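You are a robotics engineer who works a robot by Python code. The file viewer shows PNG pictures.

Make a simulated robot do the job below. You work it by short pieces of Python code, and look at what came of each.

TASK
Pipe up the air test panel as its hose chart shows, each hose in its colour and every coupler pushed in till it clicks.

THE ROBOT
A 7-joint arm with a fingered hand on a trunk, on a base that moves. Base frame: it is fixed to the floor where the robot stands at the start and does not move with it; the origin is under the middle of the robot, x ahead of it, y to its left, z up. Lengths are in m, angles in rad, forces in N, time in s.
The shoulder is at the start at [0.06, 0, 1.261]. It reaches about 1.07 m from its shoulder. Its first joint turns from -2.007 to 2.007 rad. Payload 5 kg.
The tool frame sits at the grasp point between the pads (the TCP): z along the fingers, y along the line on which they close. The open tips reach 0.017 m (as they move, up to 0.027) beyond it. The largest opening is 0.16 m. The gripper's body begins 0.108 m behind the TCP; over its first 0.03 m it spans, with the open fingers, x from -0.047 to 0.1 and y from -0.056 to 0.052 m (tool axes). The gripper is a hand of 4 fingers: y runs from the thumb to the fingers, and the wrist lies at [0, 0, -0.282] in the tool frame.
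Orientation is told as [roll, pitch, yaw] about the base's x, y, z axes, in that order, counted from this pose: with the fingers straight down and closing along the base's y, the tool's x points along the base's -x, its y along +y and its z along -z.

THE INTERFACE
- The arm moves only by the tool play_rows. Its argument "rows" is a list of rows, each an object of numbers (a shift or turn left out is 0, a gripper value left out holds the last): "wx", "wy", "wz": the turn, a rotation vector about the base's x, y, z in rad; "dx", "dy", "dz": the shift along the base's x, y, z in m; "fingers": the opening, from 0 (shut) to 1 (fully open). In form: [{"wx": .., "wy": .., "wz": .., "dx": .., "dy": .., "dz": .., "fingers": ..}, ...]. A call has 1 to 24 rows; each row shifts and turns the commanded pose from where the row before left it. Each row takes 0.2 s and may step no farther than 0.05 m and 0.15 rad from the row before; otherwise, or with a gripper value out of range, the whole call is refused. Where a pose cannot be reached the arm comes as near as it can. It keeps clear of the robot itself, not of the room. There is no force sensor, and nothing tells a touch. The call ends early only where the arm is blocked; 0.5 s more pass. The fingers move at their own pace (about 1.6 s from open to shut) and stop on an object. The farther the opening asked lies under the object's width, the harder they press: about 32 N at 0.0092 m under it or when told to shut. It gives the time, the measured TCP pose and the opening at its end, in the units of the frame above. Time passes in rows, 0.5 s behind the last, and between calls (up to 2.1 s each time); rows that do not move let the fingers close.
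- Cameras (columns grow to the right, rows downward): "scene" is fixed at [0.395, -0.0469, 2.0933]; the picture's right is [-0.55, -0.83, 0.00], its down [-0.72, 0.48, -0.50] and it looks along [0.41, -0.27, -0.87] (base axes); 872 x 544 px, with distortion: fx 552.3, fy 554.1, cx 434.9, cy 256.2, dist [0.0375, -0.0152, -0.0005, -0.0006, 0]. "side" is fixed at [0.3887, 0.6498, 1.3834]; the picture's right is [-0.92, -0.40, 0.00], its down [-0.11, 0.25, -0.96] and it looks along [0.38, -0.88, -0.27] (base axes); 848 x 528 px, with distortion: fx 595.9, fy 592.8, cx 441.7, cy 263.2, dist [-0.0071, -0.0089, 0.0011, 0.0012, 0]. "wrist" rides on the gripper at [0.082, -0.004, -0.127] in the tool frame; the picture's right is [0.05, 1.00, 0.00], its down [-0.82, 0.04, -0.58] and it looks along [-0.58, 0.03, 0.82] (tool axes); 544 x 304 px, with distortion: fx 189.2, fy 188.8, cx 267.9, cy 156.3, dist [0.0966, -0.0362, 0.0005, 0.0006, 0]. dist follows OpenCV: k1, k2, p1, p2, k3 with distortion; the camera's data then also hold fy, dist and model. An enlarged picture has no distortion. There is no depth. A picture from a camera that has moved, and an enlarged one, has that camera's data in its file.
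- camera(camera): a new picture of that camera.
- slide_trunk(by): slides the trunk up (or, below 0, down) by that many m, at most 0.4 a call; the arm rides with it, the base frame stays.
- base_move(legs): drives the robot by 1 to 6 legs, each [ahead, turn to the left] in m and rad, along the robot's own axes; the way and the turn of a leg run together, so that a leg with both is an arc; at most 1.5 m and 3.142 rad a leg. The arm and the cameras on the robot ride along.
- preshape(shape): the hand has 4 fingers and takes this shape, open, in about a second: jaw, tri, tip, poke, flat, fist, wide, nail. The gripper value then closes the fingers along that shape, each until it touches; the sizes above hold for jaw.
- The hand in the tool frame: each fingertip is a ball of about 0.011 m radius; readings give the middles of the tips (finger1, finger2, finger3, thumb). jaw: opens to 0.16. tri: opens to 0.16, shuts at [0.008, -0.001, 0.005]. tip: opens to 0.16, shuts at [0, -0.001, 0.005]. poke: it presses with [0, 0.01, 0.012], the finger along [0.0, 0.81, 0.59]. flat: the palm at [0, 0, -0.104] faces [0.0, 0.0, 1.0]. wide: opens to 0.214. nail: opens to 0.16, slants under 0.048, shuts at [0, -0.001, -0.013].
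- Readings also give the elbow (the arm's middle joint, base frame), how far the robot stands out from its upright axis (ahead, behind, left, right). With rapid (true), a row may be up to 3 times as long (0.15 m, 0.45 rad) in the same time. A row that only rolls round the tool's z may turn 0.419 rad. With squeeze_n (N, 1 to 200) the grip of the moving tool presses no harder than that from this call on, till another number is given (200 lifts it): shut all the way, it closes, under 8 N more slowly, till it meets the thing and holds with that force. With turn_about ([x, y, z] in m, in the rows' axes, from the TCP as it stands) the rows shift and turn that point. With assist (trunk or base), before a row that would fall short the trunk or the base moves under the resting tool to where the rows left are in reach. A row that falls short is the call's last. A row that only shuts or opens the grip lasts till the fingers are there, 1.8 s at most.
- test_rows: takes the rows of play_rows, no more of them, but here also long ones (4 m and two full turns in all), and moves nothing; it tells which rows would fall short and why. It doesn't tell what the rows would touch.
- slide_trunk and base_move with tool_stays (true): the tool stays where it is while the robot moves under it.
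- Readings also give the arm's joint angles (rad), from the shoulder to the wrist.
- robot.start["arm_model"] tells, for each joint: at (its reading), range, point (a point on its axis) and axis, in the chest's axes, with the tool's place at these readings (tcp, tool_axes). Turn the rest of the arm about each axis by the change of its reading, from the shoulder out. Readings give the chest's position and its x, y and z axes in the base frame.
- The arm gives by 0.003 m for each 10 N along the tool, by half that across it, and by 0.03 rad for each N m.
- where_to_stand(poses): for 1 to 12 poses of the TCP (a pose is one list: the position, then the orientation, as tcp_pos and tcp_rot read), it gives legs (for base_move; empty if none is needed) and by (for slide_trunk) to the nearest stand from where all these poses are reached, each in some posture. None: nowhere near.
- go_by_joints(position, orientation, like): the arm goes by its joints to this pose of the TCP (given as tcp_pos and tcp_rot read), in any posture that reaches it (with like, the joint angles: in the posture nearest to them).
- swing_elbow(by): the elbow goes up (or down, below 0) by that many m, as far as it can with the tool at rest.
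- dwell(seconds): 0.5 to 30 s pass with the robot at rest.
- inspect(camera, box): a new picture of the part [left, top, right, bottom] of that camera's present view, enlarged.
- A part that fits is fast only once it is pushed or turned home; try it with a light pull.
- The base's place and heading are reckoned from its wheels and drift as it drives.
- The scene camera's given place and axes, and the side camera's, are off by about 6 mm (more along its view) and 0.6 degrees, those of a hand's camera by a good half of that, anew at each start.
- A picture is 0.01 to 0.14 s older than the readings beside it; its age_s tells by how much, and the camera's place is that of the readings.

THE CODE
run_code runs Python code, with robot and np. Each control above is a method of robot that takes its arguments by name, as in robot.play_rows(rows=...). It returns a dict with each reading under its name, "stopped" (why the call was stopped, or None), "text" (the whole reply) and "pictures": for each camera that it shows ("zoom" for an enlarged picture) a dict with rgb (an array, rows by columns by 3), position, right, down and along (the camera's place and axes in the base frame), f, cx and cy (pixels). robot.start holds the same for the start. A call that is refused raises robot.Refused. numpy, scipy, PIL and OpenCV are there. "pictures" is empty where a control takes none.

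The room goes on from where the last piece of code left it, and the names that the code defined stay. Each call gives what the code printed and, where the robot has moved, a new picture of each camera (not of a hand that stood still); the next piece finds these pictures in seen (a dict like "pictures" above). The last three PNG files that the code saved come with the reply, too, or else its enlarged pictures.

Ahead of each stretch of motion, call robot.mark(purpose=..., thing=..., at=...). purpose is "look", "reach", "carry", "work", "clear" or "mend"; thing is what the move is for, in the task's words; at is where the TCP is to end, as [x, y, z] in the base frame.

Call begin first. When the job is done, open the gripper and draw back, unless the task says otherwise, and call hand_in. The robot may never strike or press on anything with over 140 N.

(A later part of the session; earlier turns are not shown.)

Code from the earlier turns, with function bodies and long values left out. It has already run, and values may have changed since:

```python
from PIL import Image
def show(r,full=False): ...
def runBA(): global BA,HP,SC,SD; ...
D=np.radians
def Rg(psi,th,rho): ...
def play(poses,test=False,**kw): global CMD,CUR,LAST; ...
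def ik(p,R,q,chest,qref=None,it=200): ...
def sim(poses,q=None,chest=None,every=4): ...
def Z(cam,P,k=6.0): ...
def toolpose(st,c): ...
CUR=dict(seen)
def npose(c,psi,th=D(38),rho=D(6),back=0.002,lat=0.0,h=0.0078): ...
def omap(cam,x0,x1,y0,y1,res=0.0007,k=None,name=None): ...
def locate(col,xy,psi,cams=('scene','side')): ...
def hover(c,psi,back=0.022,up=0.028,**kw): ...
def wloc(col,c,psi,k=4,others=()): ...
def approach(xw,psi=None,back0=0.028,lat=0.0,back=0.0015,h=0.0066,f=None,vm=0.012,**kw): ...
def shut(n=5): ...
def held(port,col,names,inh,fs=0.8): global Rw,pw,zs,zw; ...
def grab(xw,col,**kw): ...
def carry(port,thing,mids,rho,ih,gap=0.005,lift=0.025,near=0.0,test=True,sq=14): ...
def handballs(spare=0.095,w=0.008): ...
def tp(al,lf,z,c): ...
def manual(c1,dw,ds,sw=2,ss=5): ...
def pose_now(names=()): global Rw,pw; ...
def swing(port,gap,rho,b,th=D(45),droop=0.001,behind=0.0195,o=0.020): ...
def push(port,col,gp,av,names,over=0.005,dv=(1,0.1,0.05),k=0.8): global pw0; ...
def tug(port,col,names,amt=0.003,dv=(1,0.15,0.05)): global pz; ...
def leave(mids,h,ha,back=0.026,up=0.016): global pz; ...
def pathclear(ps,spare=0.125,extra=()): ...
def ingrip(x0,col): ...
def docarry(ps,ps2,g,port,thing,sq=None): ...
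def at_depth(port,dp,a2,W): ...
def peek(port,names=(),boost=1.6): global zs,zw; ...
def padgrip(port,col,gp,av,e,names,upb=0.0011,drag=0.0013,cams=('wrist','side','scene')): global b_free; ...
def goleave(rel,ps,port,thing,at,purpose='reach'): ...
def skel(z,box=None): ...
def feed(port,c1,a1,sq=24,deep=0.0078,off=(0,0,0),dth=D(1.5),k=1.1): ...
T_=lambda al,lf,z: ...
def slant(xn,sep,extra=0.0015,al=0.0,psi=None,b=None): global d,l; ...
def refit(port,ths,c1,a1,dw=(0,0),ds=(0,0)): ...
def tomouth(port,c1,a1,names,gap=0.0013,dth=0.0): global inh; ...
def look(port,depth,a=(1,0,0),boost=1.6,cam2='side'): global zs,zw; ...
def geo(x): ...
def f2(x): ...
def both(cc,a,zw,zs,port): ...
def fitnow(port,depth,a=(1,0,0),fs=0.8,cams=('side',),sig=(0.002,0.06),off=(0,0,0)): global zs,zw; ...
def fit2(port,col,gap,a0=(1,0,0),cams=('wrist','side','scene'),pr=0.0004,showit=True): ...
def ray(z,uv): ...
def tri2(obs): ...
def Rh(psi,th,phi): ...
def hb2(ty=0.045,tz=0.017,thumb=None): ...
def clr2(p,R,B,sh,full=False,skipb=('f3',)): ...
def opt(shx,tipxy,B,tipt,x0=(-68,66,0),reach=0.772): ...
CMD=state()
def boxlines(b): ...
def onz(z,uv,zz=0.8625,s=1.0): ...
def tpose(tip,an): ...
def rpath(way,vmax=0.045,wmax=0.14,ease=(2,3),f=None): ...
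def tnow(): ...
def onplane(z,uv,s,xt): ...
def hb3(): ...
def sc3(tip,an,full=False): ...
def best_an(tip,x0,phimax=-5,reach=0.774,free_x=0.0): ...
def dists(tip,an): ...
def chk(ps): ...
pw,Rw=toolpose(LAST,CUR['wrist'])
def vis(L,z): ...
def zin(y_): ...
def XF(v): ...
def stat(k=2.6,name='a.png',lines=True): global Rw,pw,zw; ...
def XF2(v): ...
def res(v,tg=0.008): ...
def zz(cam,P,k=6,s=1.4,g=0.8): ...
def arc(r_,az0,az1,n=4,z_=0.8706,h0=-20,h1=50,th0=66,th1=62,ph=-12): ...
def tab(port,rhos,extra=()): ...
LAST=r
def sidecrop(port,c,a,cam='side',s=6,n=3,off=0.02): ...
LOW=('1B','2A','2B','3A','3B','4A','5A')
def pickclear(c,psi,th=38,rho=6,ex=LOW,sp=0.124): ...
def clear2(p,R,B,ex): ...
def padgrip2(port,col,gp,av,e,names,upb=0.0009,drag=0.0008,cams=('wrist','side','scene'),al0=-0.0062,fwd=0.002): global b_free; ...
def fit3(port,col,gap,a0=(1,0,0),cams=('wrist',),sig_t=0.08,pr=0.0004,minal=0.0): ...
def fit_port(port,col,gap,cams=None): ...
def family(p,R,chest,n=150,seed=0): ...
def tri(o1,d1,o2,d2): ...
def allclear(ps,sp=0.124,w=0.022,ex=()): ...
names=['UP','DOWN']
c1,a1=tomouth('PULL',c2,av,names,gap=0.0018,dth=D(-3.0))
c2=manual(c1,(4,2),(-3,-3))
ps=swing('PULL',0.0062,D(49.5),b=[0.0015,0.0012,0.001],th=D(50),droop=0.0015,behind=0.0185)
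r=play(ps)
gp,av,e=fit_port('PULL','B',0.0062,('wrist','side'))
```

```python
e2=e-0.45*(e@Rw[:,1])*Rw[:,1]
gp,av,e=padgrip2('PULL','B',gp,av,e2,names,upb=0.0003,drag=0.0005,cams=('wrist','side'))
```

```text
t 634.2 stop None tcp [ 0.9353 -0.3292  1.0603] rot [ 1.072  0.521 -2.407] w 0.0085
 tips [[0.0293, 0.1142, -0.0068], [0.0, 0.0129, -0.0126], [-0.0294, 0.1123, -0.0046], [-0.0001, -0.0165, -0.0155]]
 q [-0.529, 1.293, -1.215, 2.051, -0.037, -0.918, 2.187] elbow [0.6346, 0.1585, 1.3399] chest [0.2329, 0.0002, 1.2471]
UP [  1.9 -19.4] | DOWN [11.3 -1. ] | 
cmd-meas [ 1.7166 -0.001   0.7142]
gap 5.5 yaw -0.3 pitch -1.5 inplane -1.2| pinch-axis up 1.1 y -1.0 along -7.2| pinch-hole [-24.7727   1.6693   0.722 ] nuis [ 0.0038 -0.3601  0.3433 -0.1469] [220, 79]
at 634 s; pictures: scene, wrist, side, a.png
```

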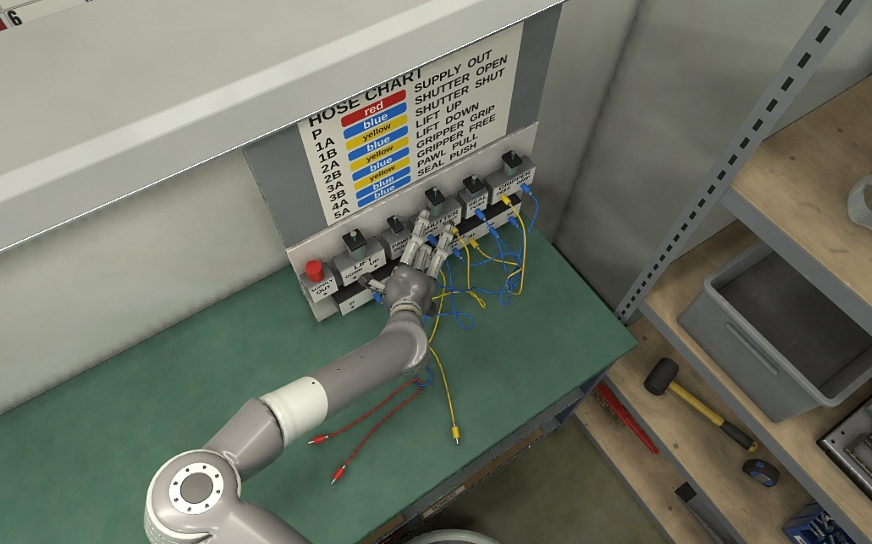

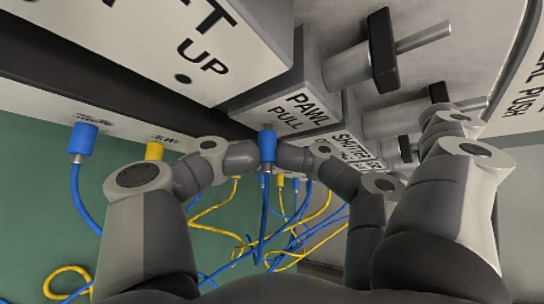

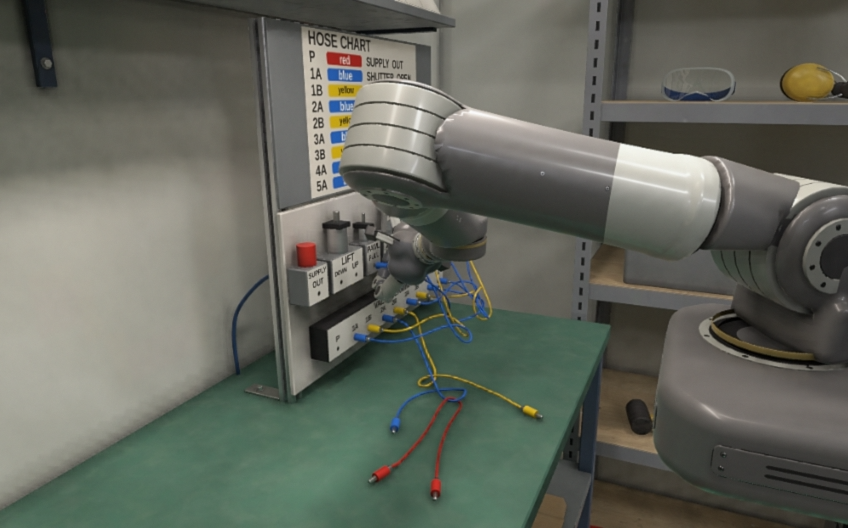

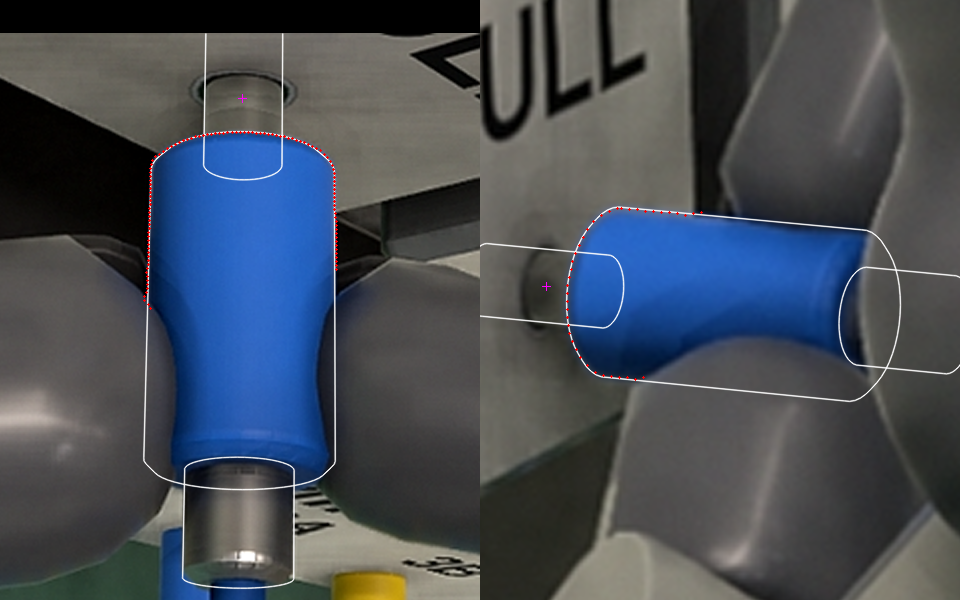

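```python
names=['UP']
pose_now(names); gp,av,e=fit_port('PULL','B',0.006,('wrist','side'))
assert abs(av[1])<0.06 and abs(av[2])<0.06
gp,av,e=push('PULL','B',gp,av,names,over=0.008,dv=(1,0.08,0.02),k=0.6)
```

```text
UP [  1.9 -19.4] | 
cmd-meas [1.927  0.5975 1.505 ]
gap 5.9 yaw -0.4 pitch -1.4 inplane -1.2| pinch-axis up 0.1 y -1.1 along -7.1| pinch-hole [-25.0028   1.0551  -0.0882] nuis [-0.2313 -0.0916  0.0848 -0.2113] [221, 81]
t 635.6 stop None tcp [ 0.9421 -0.3307  1.0593] rot [ 1.069  0.521 -2.411] w 0.0083
 tips [[0.0304, 0.0951, 0.0049], [0.0, 0.0129, -0.0126], [-0.0307, 0.0953, 0.0041], [0.0, -0.0163, -0.0166]]
 q [-0.527, 1.302, -1.216, 2.026, -0.052, -0.895, 2.199] elbow [0.639, 0.1572, 1.3378] chest [0.2322, -0.0005, 1.2458]
UP [  3.  -19.2] | 
cmd-meas [7.5617 2.2885 1.7898]
hand moved [ 7.2543 -0.7818 -0.4334]
gap -0.7 yaw 0.9 pitch -0.7 inplane 0.2| pinch-axis up 0.4 y -0.9 along -6.8| pinch-hole [-18.1184   0.5327  -0.1904] nuis [ 0.1661  0.0156  0.0436 -0.2338] [212, 79]
at 636 s; pictures: scene, wrist, side, a.png
```

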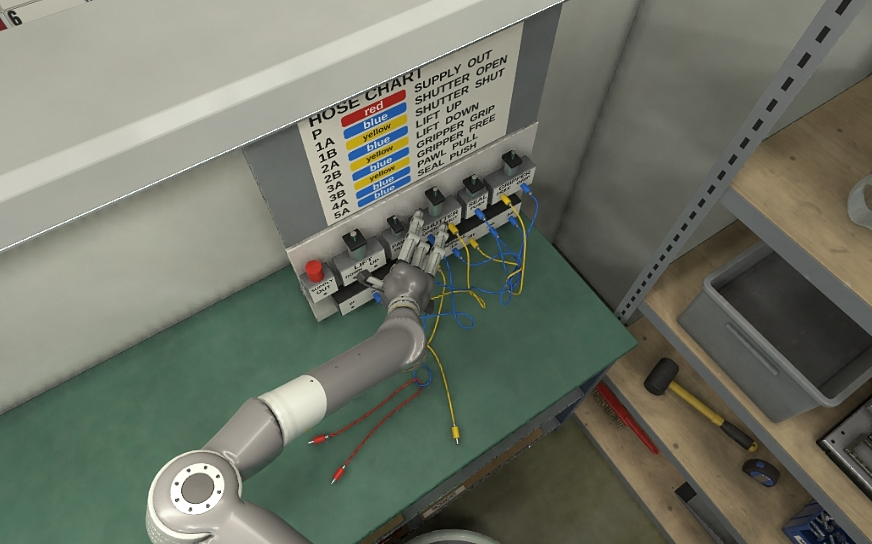

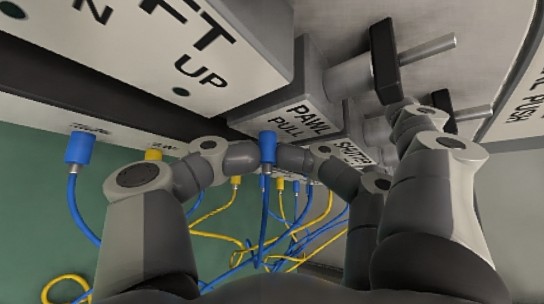

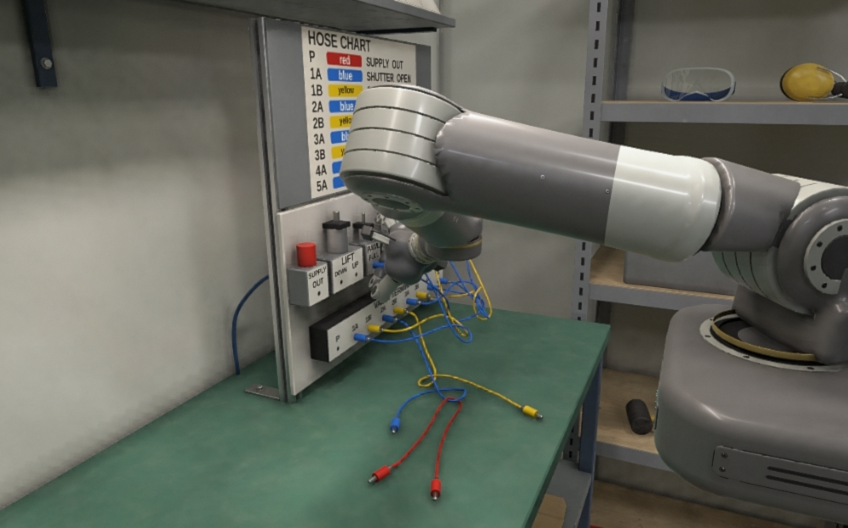

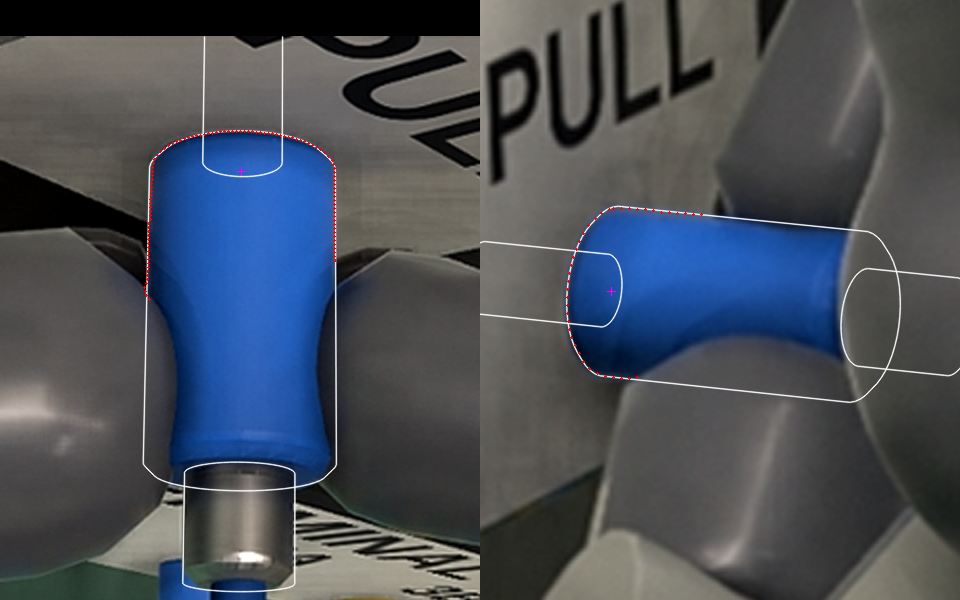

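```python
gp,av,e=tug('PULL','B',names)
im=omap('side',0.56,0.96,-0.45,0.08,res=0.0006,name='b.png')
im=omap('scene',0.56,0.96,-0.45,0.08,res=0.0006,name='c.png')
```

```text
t 636.4 stop None tcp [ 0.9405 -0.3312  1.0584] rot [ 1.073  0.52  -2.405] w 0.0073
 tips [[0.0304, 0.0951, 0.0049], [-0.0001, 0.0129, -0.0119], [-0.03, 0.095, 0.0045], [0.0004, -0.0177, -0.0154]]
 q [-0.524, 1.299, -1.215, 2.035, -0.04, -0.915, 2.19] elbow [0.637, 0.156, 1.3394] chest [0.2343, 0.0, 1.2471]
UP [  6.5 -14.3] | 
cmd-meas [-3.1803 -0.2212  0.9194]
gap -0.6 yaw 1.1 pitch -0.4 inplane 0.6| pinch-axis up -0.4 y -1.3 along -6.9| pinch-hole [-18.2915   0.1228  -1.1304] nuis [ 0.3715  0.1019 -0.0302 -0.215 ] [219, 84]
at 636 s; pictures: scene, wrist, side, a.png, b.png, c.png
```

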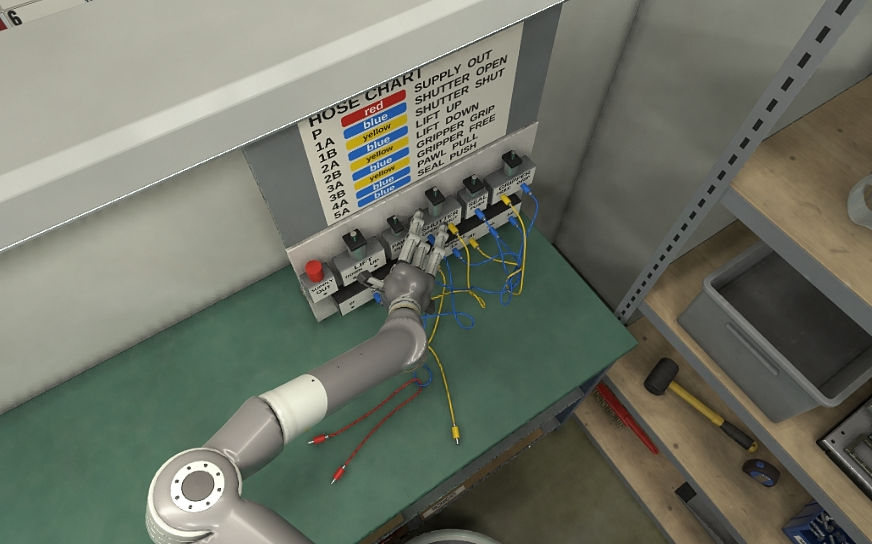

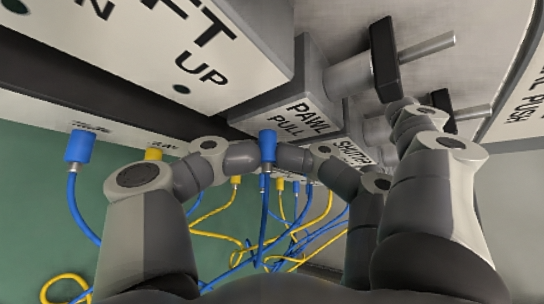

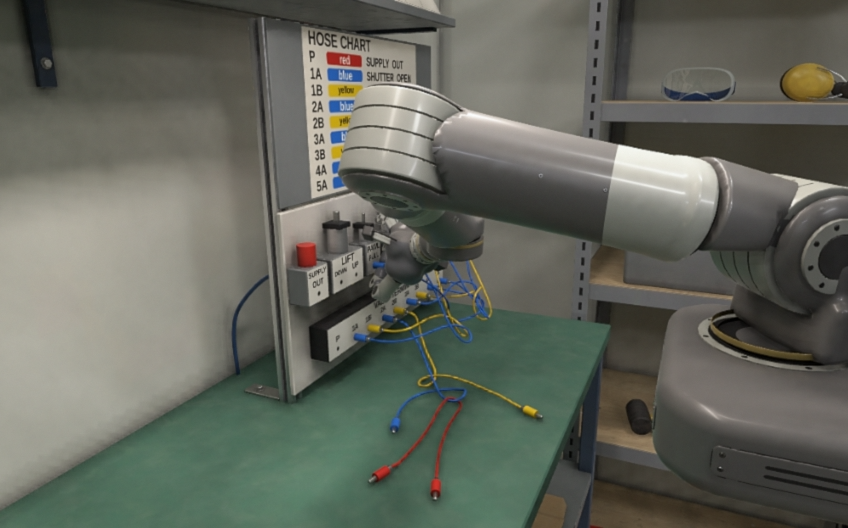

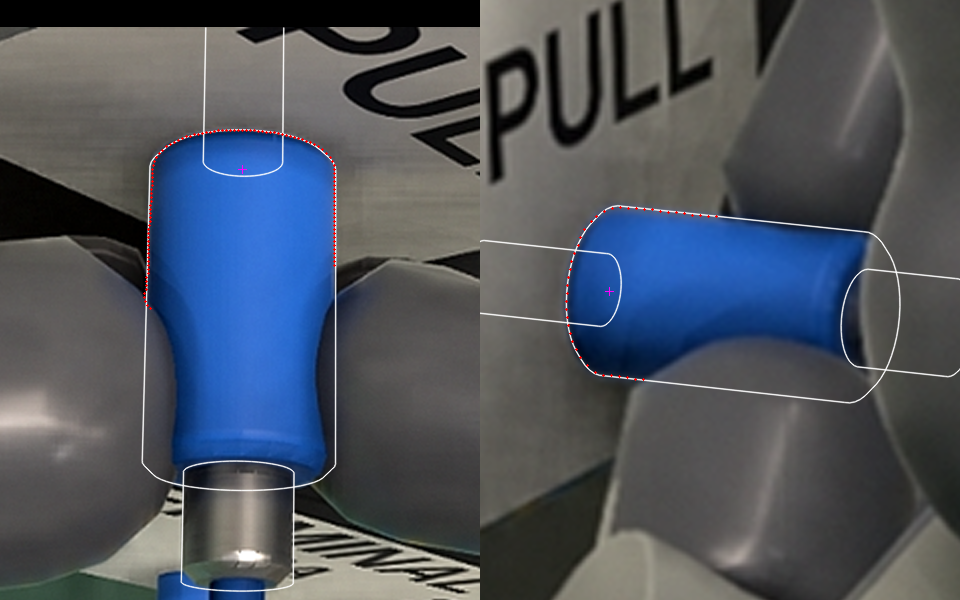

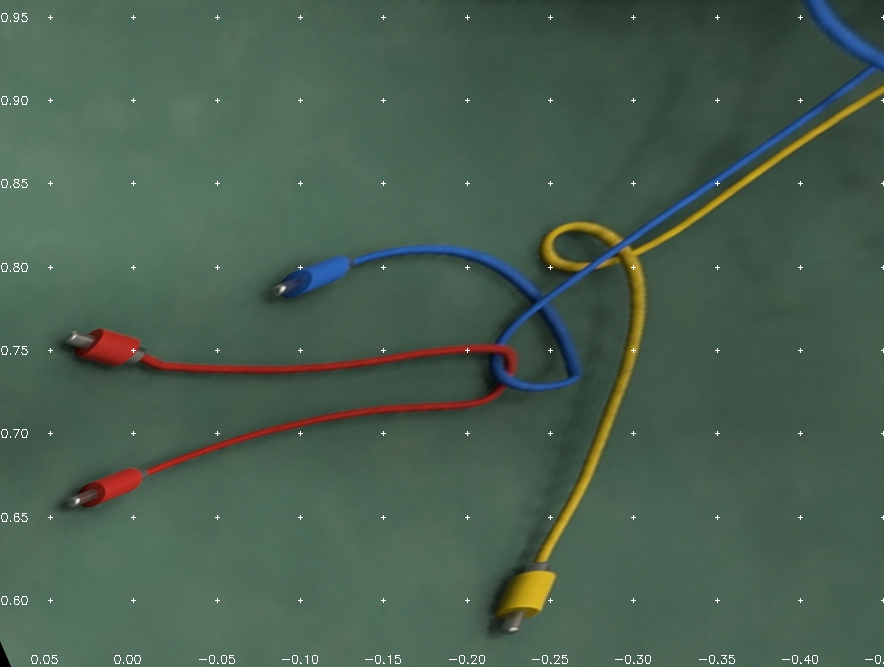

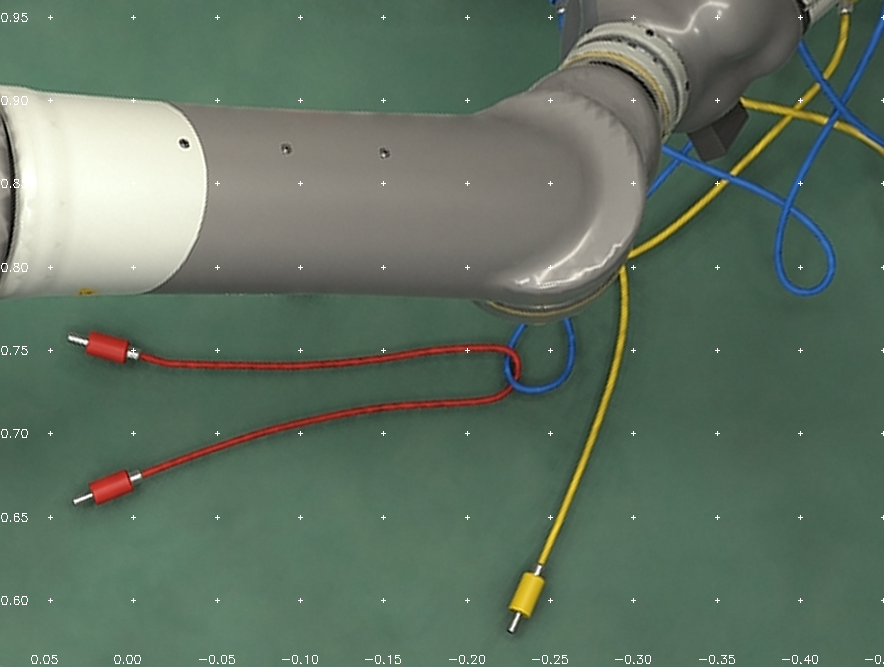

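```python
xB=locate('B',(0.795,-0.109),D(115),cams=('side',))
tab('UP',(45,50,54,57,60,64,70),extra=('PULL','OPEN','SHUT'))
for th in (32,35,38):
  for psi in (108,115):
    g,a,d=npose(xB[:3],D(psi),th=D(th));R=Rg(*a);w=g-0.282*R[:,2]
    q,e=ik(g,R,np.array([-0.1,1.3,-1.2,1.5,-1.2,-1.5,2.0]),np.array(LAST['chest position']))
    print(th,psi,w,np.round(q,2),e)
```

```text
coupler [ 0.794  -0.1079  0.8674] 110.79860837841409 5.524240890563931e-05 [223]
nail stage (TCP 19 mm out): th 26,32,38 x spare .097,.11,.125
45 [[-14, -3, 2], [-14, -1, 5], [-13, 1, 9]]
50 [[-10, 0, 3], [-7, 3, 9], [-5, 6, 13]]
54 [[-4, -4, -4], [-1, 8, 10], [2, 11, 18]]
57 [[-4, -4, -4], [5, 8, 11], [7, 13, 19]]
60 [[-2, -1, -1], [3, 5, 12], [6, 10, 16]]
64 [[-4, -2, 3], [-1, 2, 9], [3, 6, 14]]
70 [[-11, -11, -11], [-6, -2, 3], [-2, 0, 11]]
pad stage: th 45,52,60,68
45 [[-14, -6, 2], [-14, -4, 4], [-11, -1, 8], [-8, 3, 12]]
50 [[-11, -4, 3], [-8, -1, 6], [-4, 3, 10], [0, 7, 15]]
54 [[-5, 1, 8], [-1, 4, 11], [3, 8, 15], [6, 12, 19]]
57 [[0, 5, 12], [4, 8, 16], [9, 12, 20], [8, 14, 23]]
60 [[6, 10, 16], [9, 13, 21], [10, 17, 24], [6, 13, 25]]
64 [[4, 7, 12], [7, 10, 17], [8, 13, 21], [5, 13, 25]]
70 [[-2, 0, 8], [-1, 3, 11], [1, 5, 15], [1, 7, 18]]
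32 108 [ 0.8179 -0.2594  1.1066] [-0.16  1.29 -0.9   1.6  -1.24 -1.79  2.09] 4.022534530129509e-07
32 115 [ 0.8362 -0.2553  1.1066] [-0.16  1.31 -0.91  1.54 -1.28 -1.83  2.06] 7.843250152456656e-07
35 108 [ 0.8226 -0.2708  1.0985] [-0.11  1.29 -0.87  1.55 -1.25 -1.84  2.13] 9.06699256244692e-07
35 115 [ 0.8422 -0.2661  1.0985] [-0.12  1.31 -0.87  1.49 -1.29 -1.87  2.1 ] 1.6017094709422016e-06
38 108 [ 0.8271 -0.2818  1.0898] [-0.07  1.3  -0.83  1.51 -1.25 -1.88  2.16] 2.7175483608734073e-06
38 115 [ 0.848  -0.2765  1.0898] [-0.07  1.32 -0.84  1.44 -1.29 -1.92  2.14] 7.923188840280425e-06
at 636 s; pictures: a.png
```

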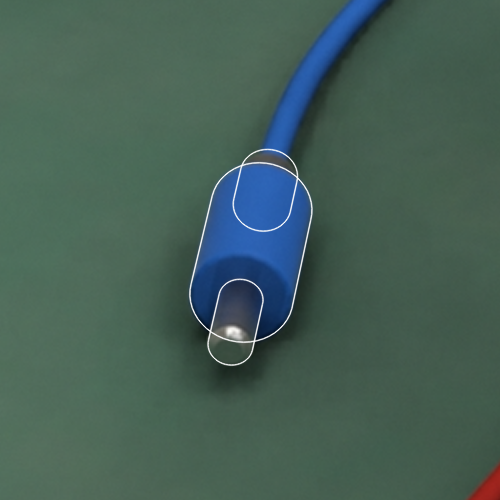

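```python
psiB=D(111.5)
h,ha=hover(xB[:3],psiB,back=0.016,up=0.026,lat=0.002,th=D(36))
rel,ps=leave([([0.865,-0.275,1.085],[12,43,36]),([0.815,-0.185,1.02],[62,30,14]),([0.802,-0.135,0.945],[103,33,7])],h,ha)
print(len(ps));q=sim(ps,every=2)
print(allclear(ps,ex=('PULL','OPEN','SHUT','1A')+LOW))
print([round(clear2(p,R,handballs(0.124,0.022),('PULL',))[0]*1000) for p,R,f in ps[:8]])
play(rel+ps,test=True)
```

```text
18
0 [-0.55  1.28 -1.22  2.08 -0.04 -0.94  2.19] 0.0 elbow [0.63 0.16 1.35] wrist [ 0.71 -0.19  1.18]
2 [-0.57  1.07 -1.25  2.23 -0.28 -1.04  2.26] 0.0001 elbow [0.6  0.15 1.42] wrist [ 0.66 -0.18  1.23]
4 [-0.49  0.89 -1.26  2.24 -0.66 -1.18  2.37] 0.0 elbow [0.58 0.11 1.48] wrist [ 0.64 -0.22  1.27]
6 [-0.39  0.87 -1.22  2.16 -0.9  -1.35  2.43] 0.0 elbow [0.59 0.08 1.49] wrist [ 0.65 -0.25  1.27]
8 [-0.3   0.91 -1.16  2.05 -1.05 -1.5   2.42] 0.0 elbow [0.61 0.06 1.47] wrist [ 0.68 -0.27  1.27]
10 [-0.22  0.97 -1.09  1.93 -1.14 -1.65  2.37] 0.0 elbow [0.62 0.04 1.45] wrist [ 0.71 -0.29  1.25]
12 [-0.16  1.04 -1.02  1.8  -1.21 -1.77  2.3 ] 0.0 elbow [0.64 0.02 1.43] wrist [ 0.75 -0.3   1.22]
14 [-0.13  1.13 -0.96  1.65 -1.26 -1.87  2.22] 0.0 elbow [0.66 0.01 1.39] wrist [ 0.8  -0.29  1.19]
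16 [-0.09  1.25 -0.89  1.52 -1.28 -1.91  2.17] 0.0 elbow [0.67 0.   1.35] wrist [ 0.83 -0.29  1.14]
17 [-0.08  1.27 -0.88  1.48 -1.28 -1.92  2.16] 0.0 elbow [ 0.67 -0.    1.34] wrist [ 0.84 -0.29  1.12]
[(3, 'PULL'), (24, 'PULL'), (48, 'PULL'), (57, 'cpcap'), (47, 'cpcap'), (38, 'cpcap'), (34, 'cpcap'), (22, 'PULL'), (15, 'PULL'), (12, 'lift'), (8, 'lift'), (7, 'lift'), (12, 'sup'), (4, 'term'), (8, 'term'), (19, 'term'), (26, 'term'), (27, 'bench')]
[5, 26, 50, 67, 80, 65, 43, 23]
every row is in reach
fingertips at the last pose, as now bent (base frame): [[0.876, -0.067, 0.917], [0.813, -0.128, 0.905], [0.897, -0.111, 0.882], [0.785, -0.141, 0.904]]
at 636 s; pictures: scene, wrist, side
```

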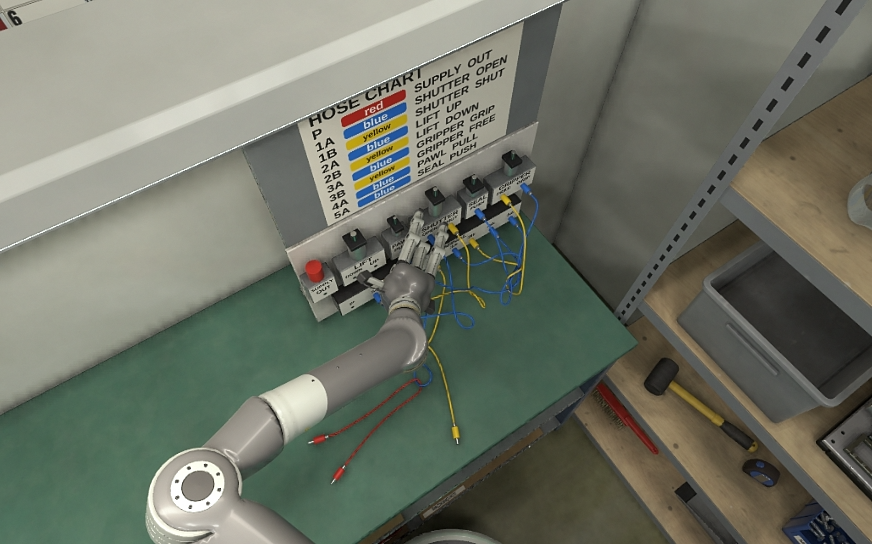

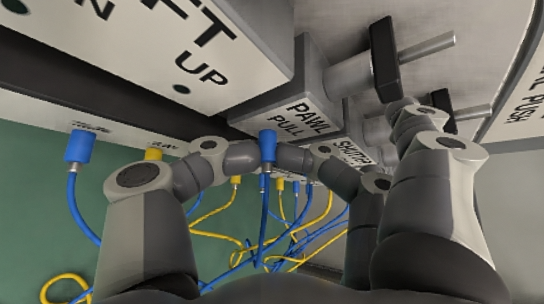

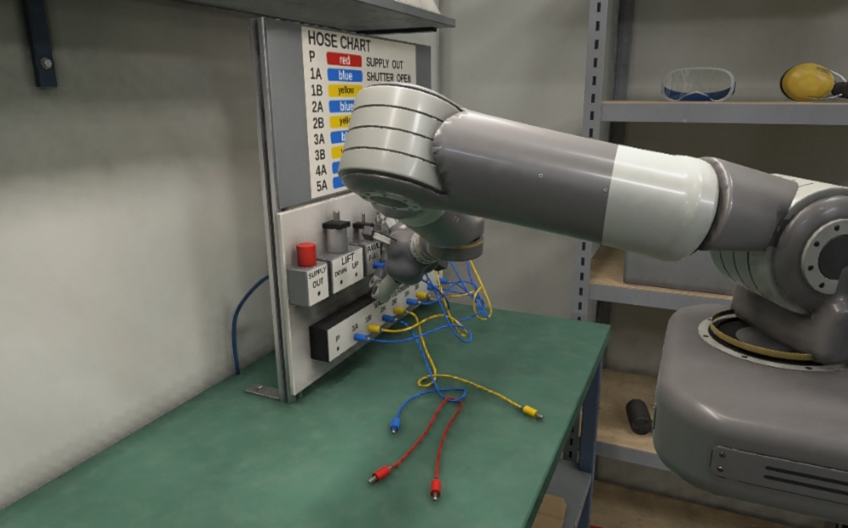

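```python
rel,ps=leave([([0.850,-0.280,1.085],[10,43,36]),([0.785,-0.190,1.02],[60,30,14]),([0.785,-0.135,0.945],[103,33,7])],h,ha)
ac=allclear(ps,ex=('PULL','OPEN','SHUT','1A')+LOW);print(len(ps),ac)
r=play(rel+ps,test=True)
if min(c[0] for c in ac[1:])>15 and 'every row' in r['text']:
    goleave(rel,ps,'PULL','blue hose coupler (2A) for UP',xB[:3]); xw,z=wloc('B',xB[:3],psiB,3.5)
```

```text
18 [(3, 'PULL'), (25, 'PULL'), (56, 'PULL'), (75, 'cpcap'), (70, 'cpcap'), (66, 'cpcap'), (62, 'PULL'), (54, 'PULL'), (44, 'PULL'), (42, 'lift'), (35, 'lift'), (31, 'lift'), (32, 'sup'), (24, 'term'), (23, 'term'), (31, 'term'), (29, 'term'), (27, 'bench')]
every row is in reach
fingertips at the last pose, as now bent (base frame): [[0.876, -0.067, 0.918], [0.813, -0.128, 0.905], [0.897, -0.111, 0.883], [0.785, -0.141, 0.904]]
t 641.3 stop None tcp [ 0.7987 -0.1265  0.8935] rot [ 0.135  0.625 -1.115] w 0.0224
 tips [[0.0302, 0.1232, -0.0155], [0.0, 0.0215, -0.0115], [-0.0298, 0.1226, -0.0116], [0.0001, -0.024, -0.0135]]
 q [-0.075, 1.279, -0.883, 1.482, -1.269, -1.929, 2.161] elbow [0.6699, 0.0016, 1.3348] chest [0.2335, 0.0006, 1.2477]
cmd-meas [1.0513 0.9447 1.7556] [111.4889  36.1155   6.1822]
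coupler [ 0.7954 -0.1089  0.8674] 110.84614154242756 7.819706838217687e-05 [279]
at 641 s; pictures: scene, wrist, side, a.png
```

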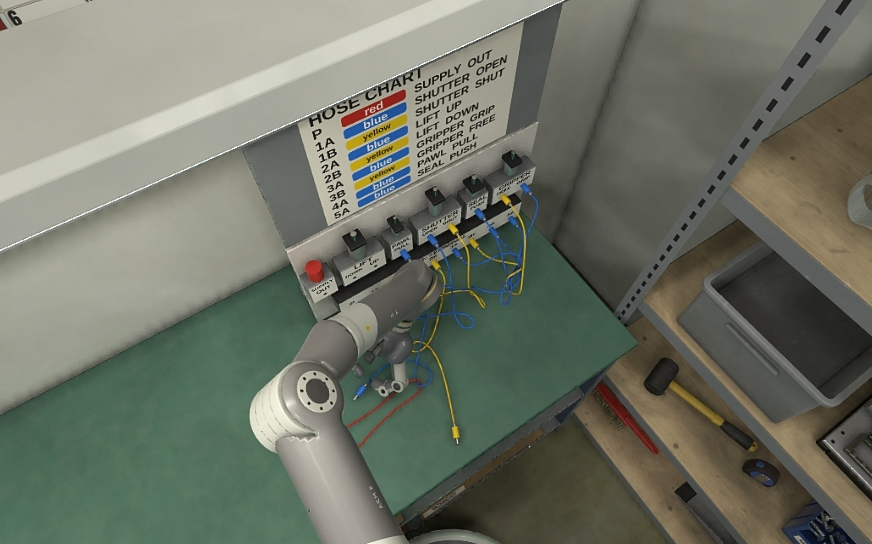

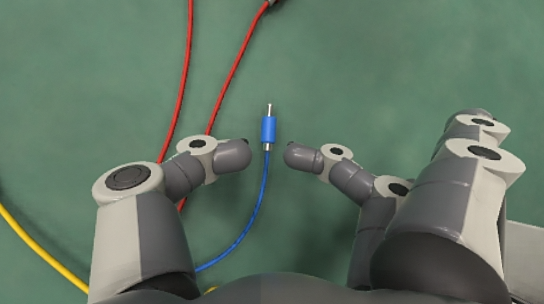

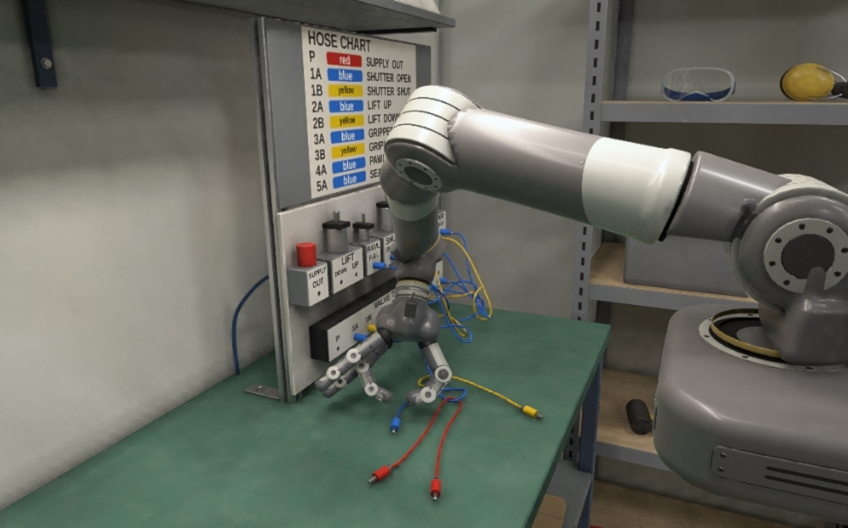

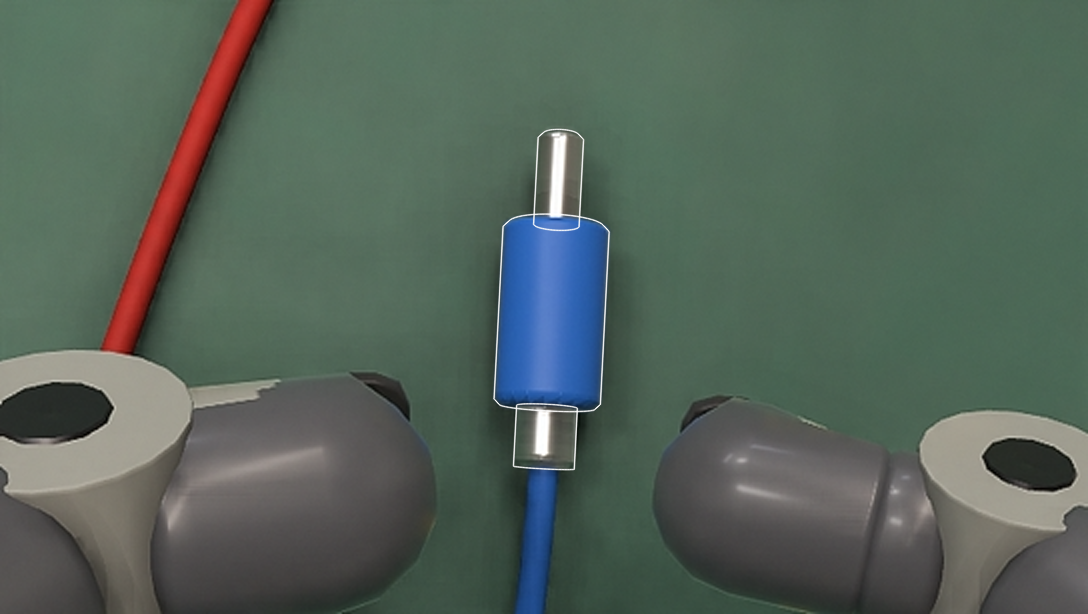

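```python
Image.fromarray(zz('side',[0.78,-0.13,0.885],6,1.5)).save('a.png')
ps,g=approach(xw,lat=0.0015,back0=0.008,back=-0.0003,h=0.0054,th=D(36))
p,R,f=ps[-1];p=p-(CMD[0]-toolpose(LAST,CUR['wrist'])[0])
for b in handballs(0.124,0.022):
    P=p+R@b[1]
    if P[2]-b[2]<0.872: print(b[0],P,round((P[2]-b[2]-0.8605)*1000,1))
```

```text
f3 [ 0.9138 -0.1081  0.8846] 9.6
f3 [ 0.9181 -0.1017  0.879 ] 7.3
f3 [ 0.9223 -0.0953  0.8734] 1.7
nail3 [ 0.9315 -0.0931  0.8762] 10.2
pinch [ 0.8169 -0.1082  0.8788] 7.3
pinch [ 0.7753 -0.1253  0.8757] 3.2
pinch [ 0.7463 -0.1398  0.8767] -1.3
at 641 s; pictures: a.png
```

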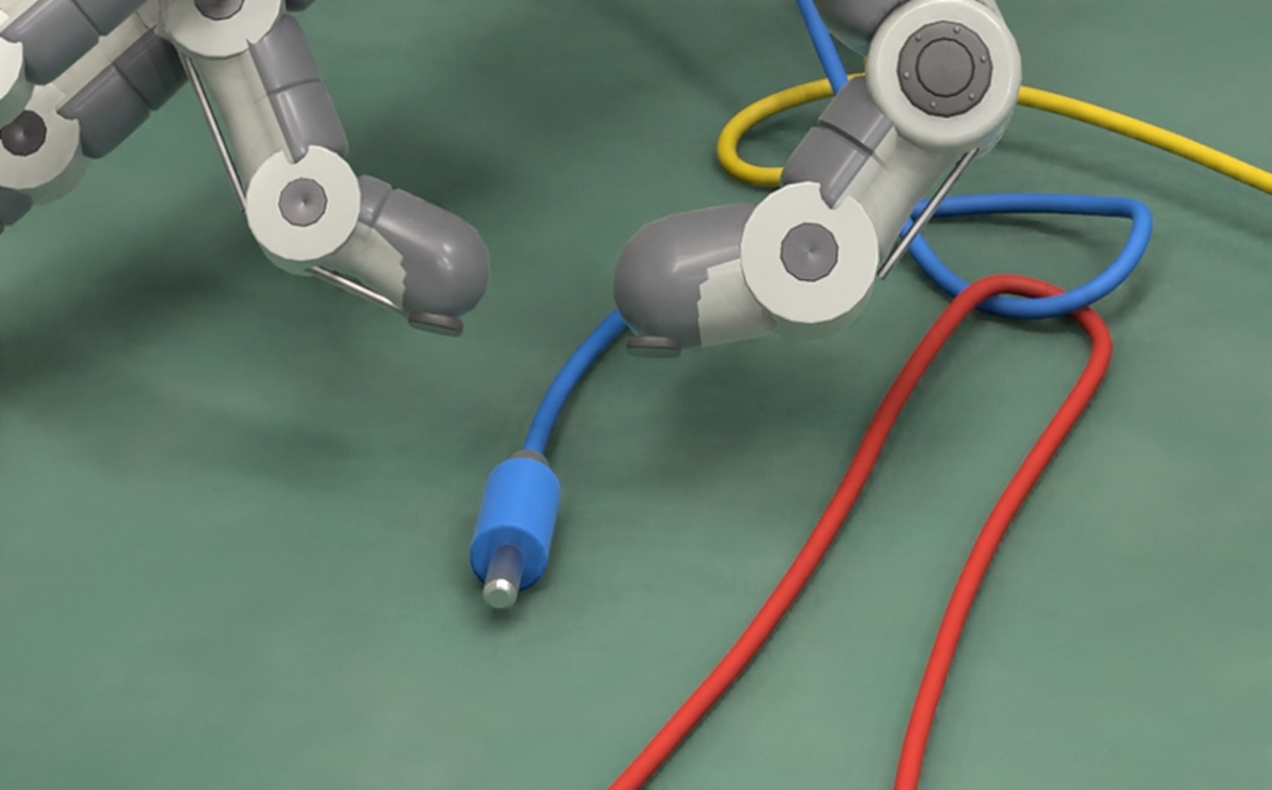

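```python
zs_=Z('side',np.array([0.78,-0.13,0.885]),6)
zw_=Z('wrist',xB[:3],3.5)
def ray(z,uv):
    v=z['along']+z['right']*(uv[0]-z['cx'])/z['f']+z['down']*(uv[1]-z['cy'])/z['f'];return z['position'],v/np.linalg.norm(v)
def tri(rs):
    A=sum(np.eye(3)-np.outer(v,v) for o,v in rs);b=sum((np.eye(3)-np.outer(v,v))@o for o,v in rs);P=np.linalg.solve(A,b)
    return P,[np.linalg.norm(np.cross(P-o,v))*1000 for o,v in rs]
p,R=toolpose(LAST,CUR['wrist'])
K,er=tri([ray(zs_,(808/1.5,252/1.5)),ray(zw_,(55/2,412/2))]);Kt=R.T@(K-p);print('knuckle face',Kt*1000,er)
dist=(K-zs_['position'])@zs_['along'];rk=68/1.5/zs_['f']*dist;print('r',rk)
N,er=tri([ray(zs_,(655/1.5,343/1.5)),ray(zw_,(385/2,382/2))]);print('nail',R.T@(N-p)*1000,er)
red=[]
for uv in [(655,756),(720,688),(780,607),(840,510),(880,428),(920,358)]:
    o,v=ray(zs_,np.array(uv)/1.5);red.append(o+v*(0.8627-o[2])/v[2])
red=np.array(red);print(red)
S=np.vstack([np.linspace(red[i],red[i+1],20) for i in range(len(red)-1)])
for th in (33,36):
  for rho in (3,4,5,6):
    o=[]
    for op,lat in ((0.022,0.0015),(0.018,0.0005),(0.018,-0.001),(0.016,-0.001)):
        g,a,d=npose(xw[:3],xw[3],th=D(th),rho=D(rho),back=-0.0003,lat=lat,h=0.0054);Rr=Rg(*a)
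        L=(S-g)@Rr-[0,Kt[1]+(0.0224-op)/2,Kt[2]]
        q=np.c_[np.hypot(L[:,1],L[:,2])-rk,np.abs(L[:,0])-Kt[0]]
        dd=np.linalg.norm(np.maximum(q,0),axis=1)+np.minimum(q.max(1),0)-0.0022;o.append(round(dd.min()*1000,1))
    f3=g+Rr@np.array([-0.03,0.1226,-0.0116])
    print(th,rho,o,'f3',round((f3[2]-0.011-0.8605)*1000,1))
```

```text
knuckle face [ 12.6888 -47.3782 -20.354 ] [np.float64(0.5324819443543727), np.float64(0.532481944354524)]
r 0.012436158205181312
nail [  6.4638 -19.9613  -1.8043] [np.float64(1.9769965738209079), np.float64(1.9769965738209265)]
[[ 0.7412 -0.0581  0.8627]
 [ 0.7399 -0.081   0.8627]
 [ 0.7412 -0.1084  0.8627]
 [ 0.7448 -0.1423  0.8627]
 [ 0.7499 -0.1719  0.8627]
 [ 0.7534 -0.1991  0.8627]]
33 3 [np.float64(2.6), np.float64(4.8), np.float64(5.9), np.float64(6.7)] f3 -5.3
33 4 [np.float64(1.9), np.float64(4.1), np.float64(5.3), np.float64(6.2)] f3 -3.1
33 5 [np.float64(1.2), np.float64(3.6), np.float64(4.8), np.float64(5.6)] f3 -1.0
33 6 [np.float64(0.6), np.float64(3.0), np.float64(4.2), np.float64(5.1)] f3 1.1
36 3 [np.float64(2.0), np.float64(4.2), np.float64(5.4), np.float64(6.3)] f3 -6.9
36 4 [np.float64(1.3), np.float64(3.7), np.float64(4.9), np.float64(5.7)] f3 -4.8
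36 5 [np.float64(0.7), np.float64(3.1), np.float64(4.4), np.float64(5.2)] f3 -2.6
36 6 [np.float64(0.0), np.float64(2.6), np.float64(3.9), np.float64(4.8)] f3 -0.5
at 641 s; pictures: 2205_zoom.png, 2206_zoom.png
```

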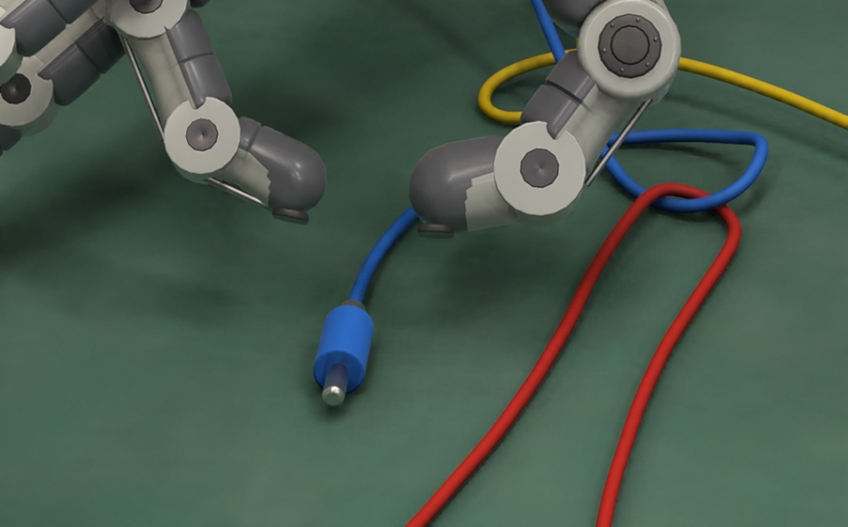

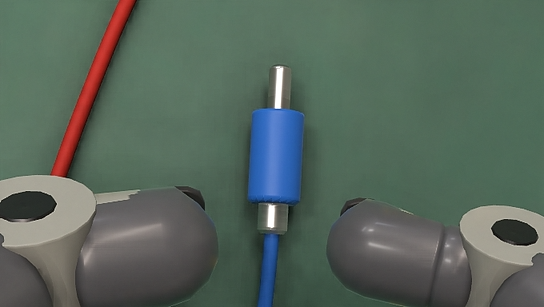

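```python
xw,inh,perp,ax=grab(xw,'B',lat=0.0010,back0=0.008,back=-0.0003,h=0.0056,th=D(36),f=0.0185/0.16)
if -0.003<perp<-0.0002:
    shut(6); inh=ingrip(xw,'B'); print(inh)
```

```text
q end [-0.1081  1.314  -0.8704  1.506  -1.245  -1.8802  2.1334] 1.5134753404285381e-05
t 642.6 stop None tcp [ 0.7968 -0.1079  0.8657] rot [ 0.132  0.628 -1.136] w 0.0181
 tips [[0.0302, 0.1232, -0.0155], [0.0001, 0.0195, -0.0121], [-0.0298, 0.1235, -0.014], [0.0002, -0.0216, -0.0143]]
 q [-0.098, 1.311, -0.862, 1.508, -1.25, -1.874, 2.131] elbow [0.6762, 0.0072, 1.3227] chest [0.2335, 0.0006, 1.2477]
coupler [ 0.7958 -0.1079  0.8674] 110.81365633372909 9.481859536654163e-05 [326]
in hand mm [ 1.3738 -0.0885 -0.6396] [ 0.8079 -0.0076  0.5893] tcp z 0.8660901083771602 cmd-meas [0.09   0.8666 2.2655] [110.3783  36.1552   6.1411]
below TCP mm -1.3263457478525424 ahead mm 0.733606367857458
width 0.0059 t 644.1
in hand [ 0.544  -1.231   0.7713] [0.808  0.     0.5892]
(array([ 0.    , -0.0012,  0.002 ]), array([0.8471, 0.012 , 0.5314]))
at 644 s; pictures: scene, wrist, side, a.png
```

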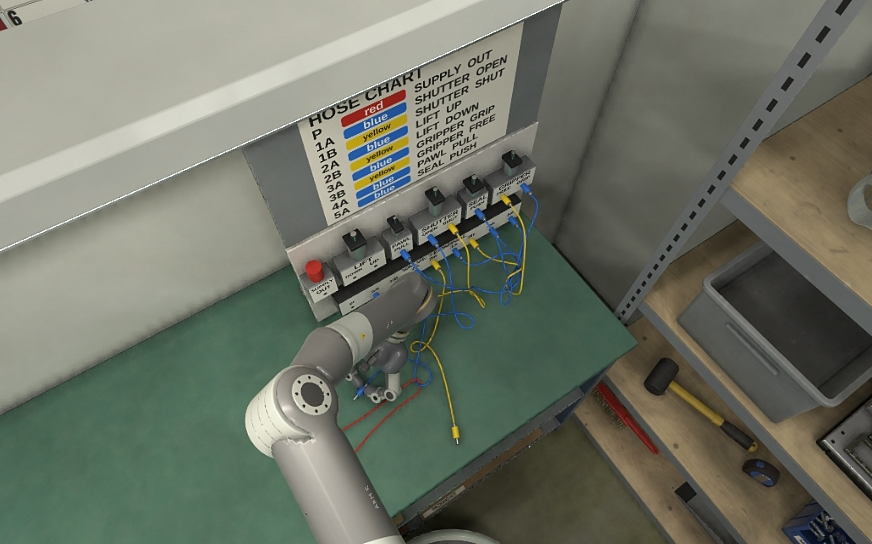

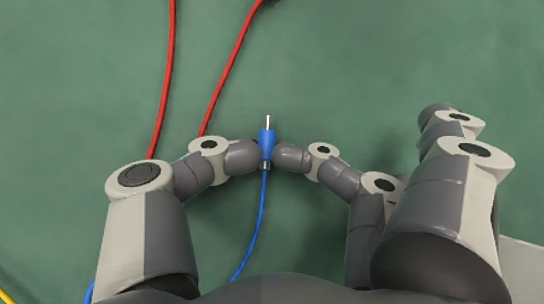

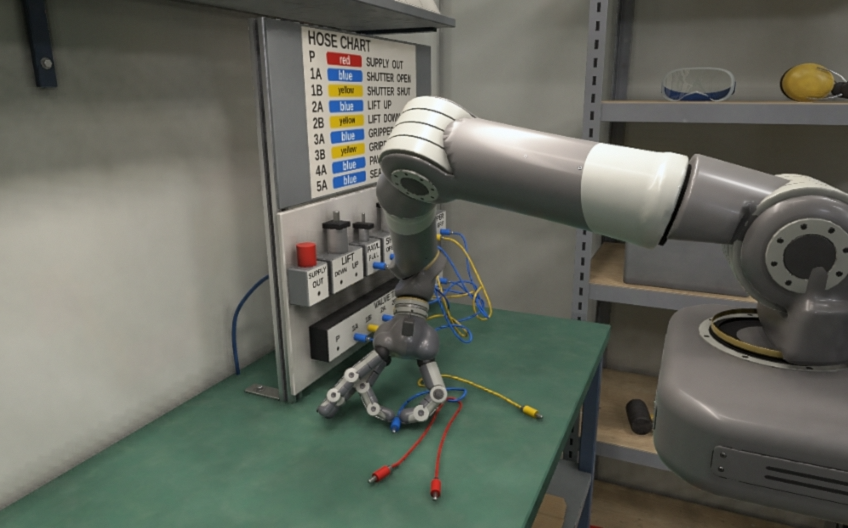

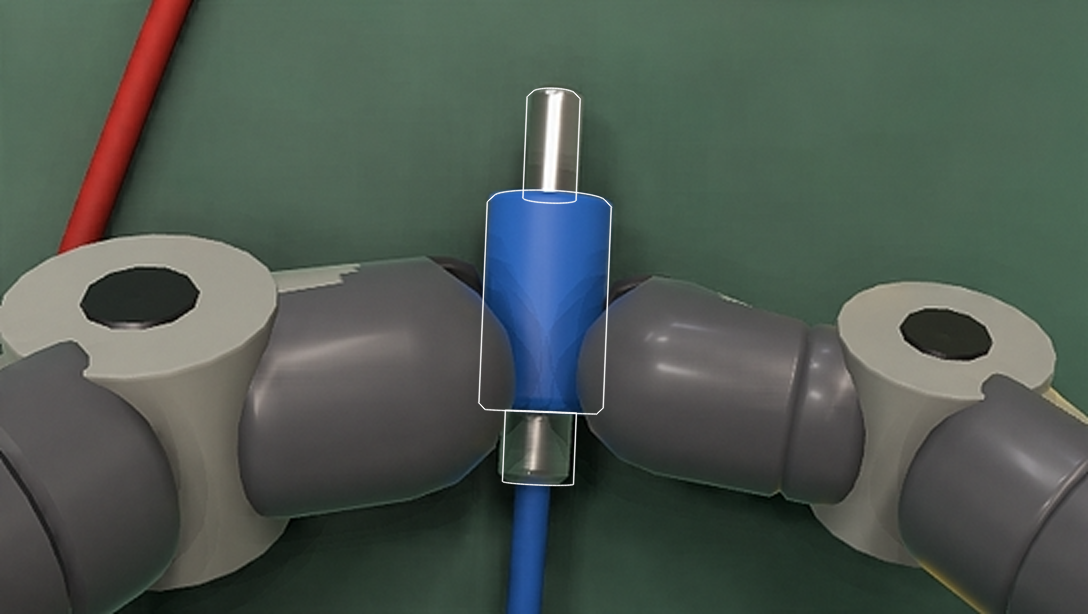

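```python
mids=[([0.788,-0.130,0.945],[100,33,7]),([0.795,-0.185,1.02],[55,30,16])]
ps,ps2,g=carry('UP','',mids,D(40),inh,near=1.9)
q=sim(ps)
ac=allclear(ps,sp=0.105,w=0.008,ex=('PULL','OPEN','SHUT','1A')+LOW);print(ac)
r=play(ps,test=True)
if min(c[0] for c in ac[2:])>15 and 'every row' in r['text']:
    robot.mark(purpose='carry',thing='blue hose coupler to port UP',at=g.tolist())
    play(ps[:5]); r=play(ps[5:],squeeze_n=9); show(r)
    names=['UP','DOWN','OUT']
    c1,a1=held('UP','B',names,inh); sidecrop('UP',c1,a1)
```

```text
17 5
0 [-0.11  1.29 -0.87  1.51 -1.26 -1.89  2.14] 0.0 elbow [0.67 0.01 1.33] wrist [ 0.83 -0.27  1.11]
4 [-0.16  1.07 -1.    1.8  -1.22 -1.8   2.24] 0.0 elbow [0.64 0.02 1.42] wrist [ 0.75 -0.29  1.21]
8 [-0.29  0.92 -1.14  2.1  -1.06 -1.54  2.34] 0.0 elbow [0.61 0.06 1.47] wrist [ 0.66 -0.27  1.25]
12 [-0.58  0.92 -1.29  2.26 -0.83 -1.11  2.45] 0.0 elbow [0.58 0.14 1.47] wrist [ 0.65 -0.19  1.27]
16 [-0.78  1.09 -1.3   2.13 -0.9  -0.5   2.75] 0.0001 elbow [0.57 0.22 1.42] wrist [ 0.73 -0.1   1.25]
[(3, 'bench'), (24, 'bench'), (46, 'term'), (38, 'term'), (39, 'term'), (43, 'term'), (42, 'sup'), (42, 'lift'), (45, 'lift'), (50, 'lift'), (52, 'lift'), (53, 'lift'), (50, 'PULL'), (49, 'pawl'), (45, 'cpcap'), (39, 'cpcap'), (35, 'cpcap')]
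every row is in reach
fingertips at the last pose, as now bent (base frame): [[0.902, -0.329, 1.155], [0.872, -0.26, 1.083], [0.85, -0.351, 1.134], [0.871, -0.236, 1.065]]
t 648.5 stop None tcp [ 0.8779 -0.2572  1.0668] rot [ 0.783  0.415 -2.749] w 0.0052
 tips [[0.0301, 0.0954, 0.0053], [0.0006, 0.0134, -0.0119], [-0.0301, 0.0958, 0.004], [-0.0003, -0.0167, -0.0129]]
 q [-0.742, 1.005, -1.234, 2.129, -0.843, -0.405, 2.578] elbow [0.563, 0.1989, 1.4422] chest [0.2338, -0.0004, 1.2458]
UP [ 1.3 -9.3] | DOWN [  1.3 -13.3] | 
tip-hole mm [-45.0727   1.8201   1.2109] axis [ 0.9934  0.115  -0.0052] in hand [ 0.3278 -0.6747  1.8761] [ 0.8781 -0.082   0.4714] cmd-meas [0.6144 0.6568 1.2044] pnp 1.2
at 649 s; pictures: scene, wrist, side, a.png, b.png
```

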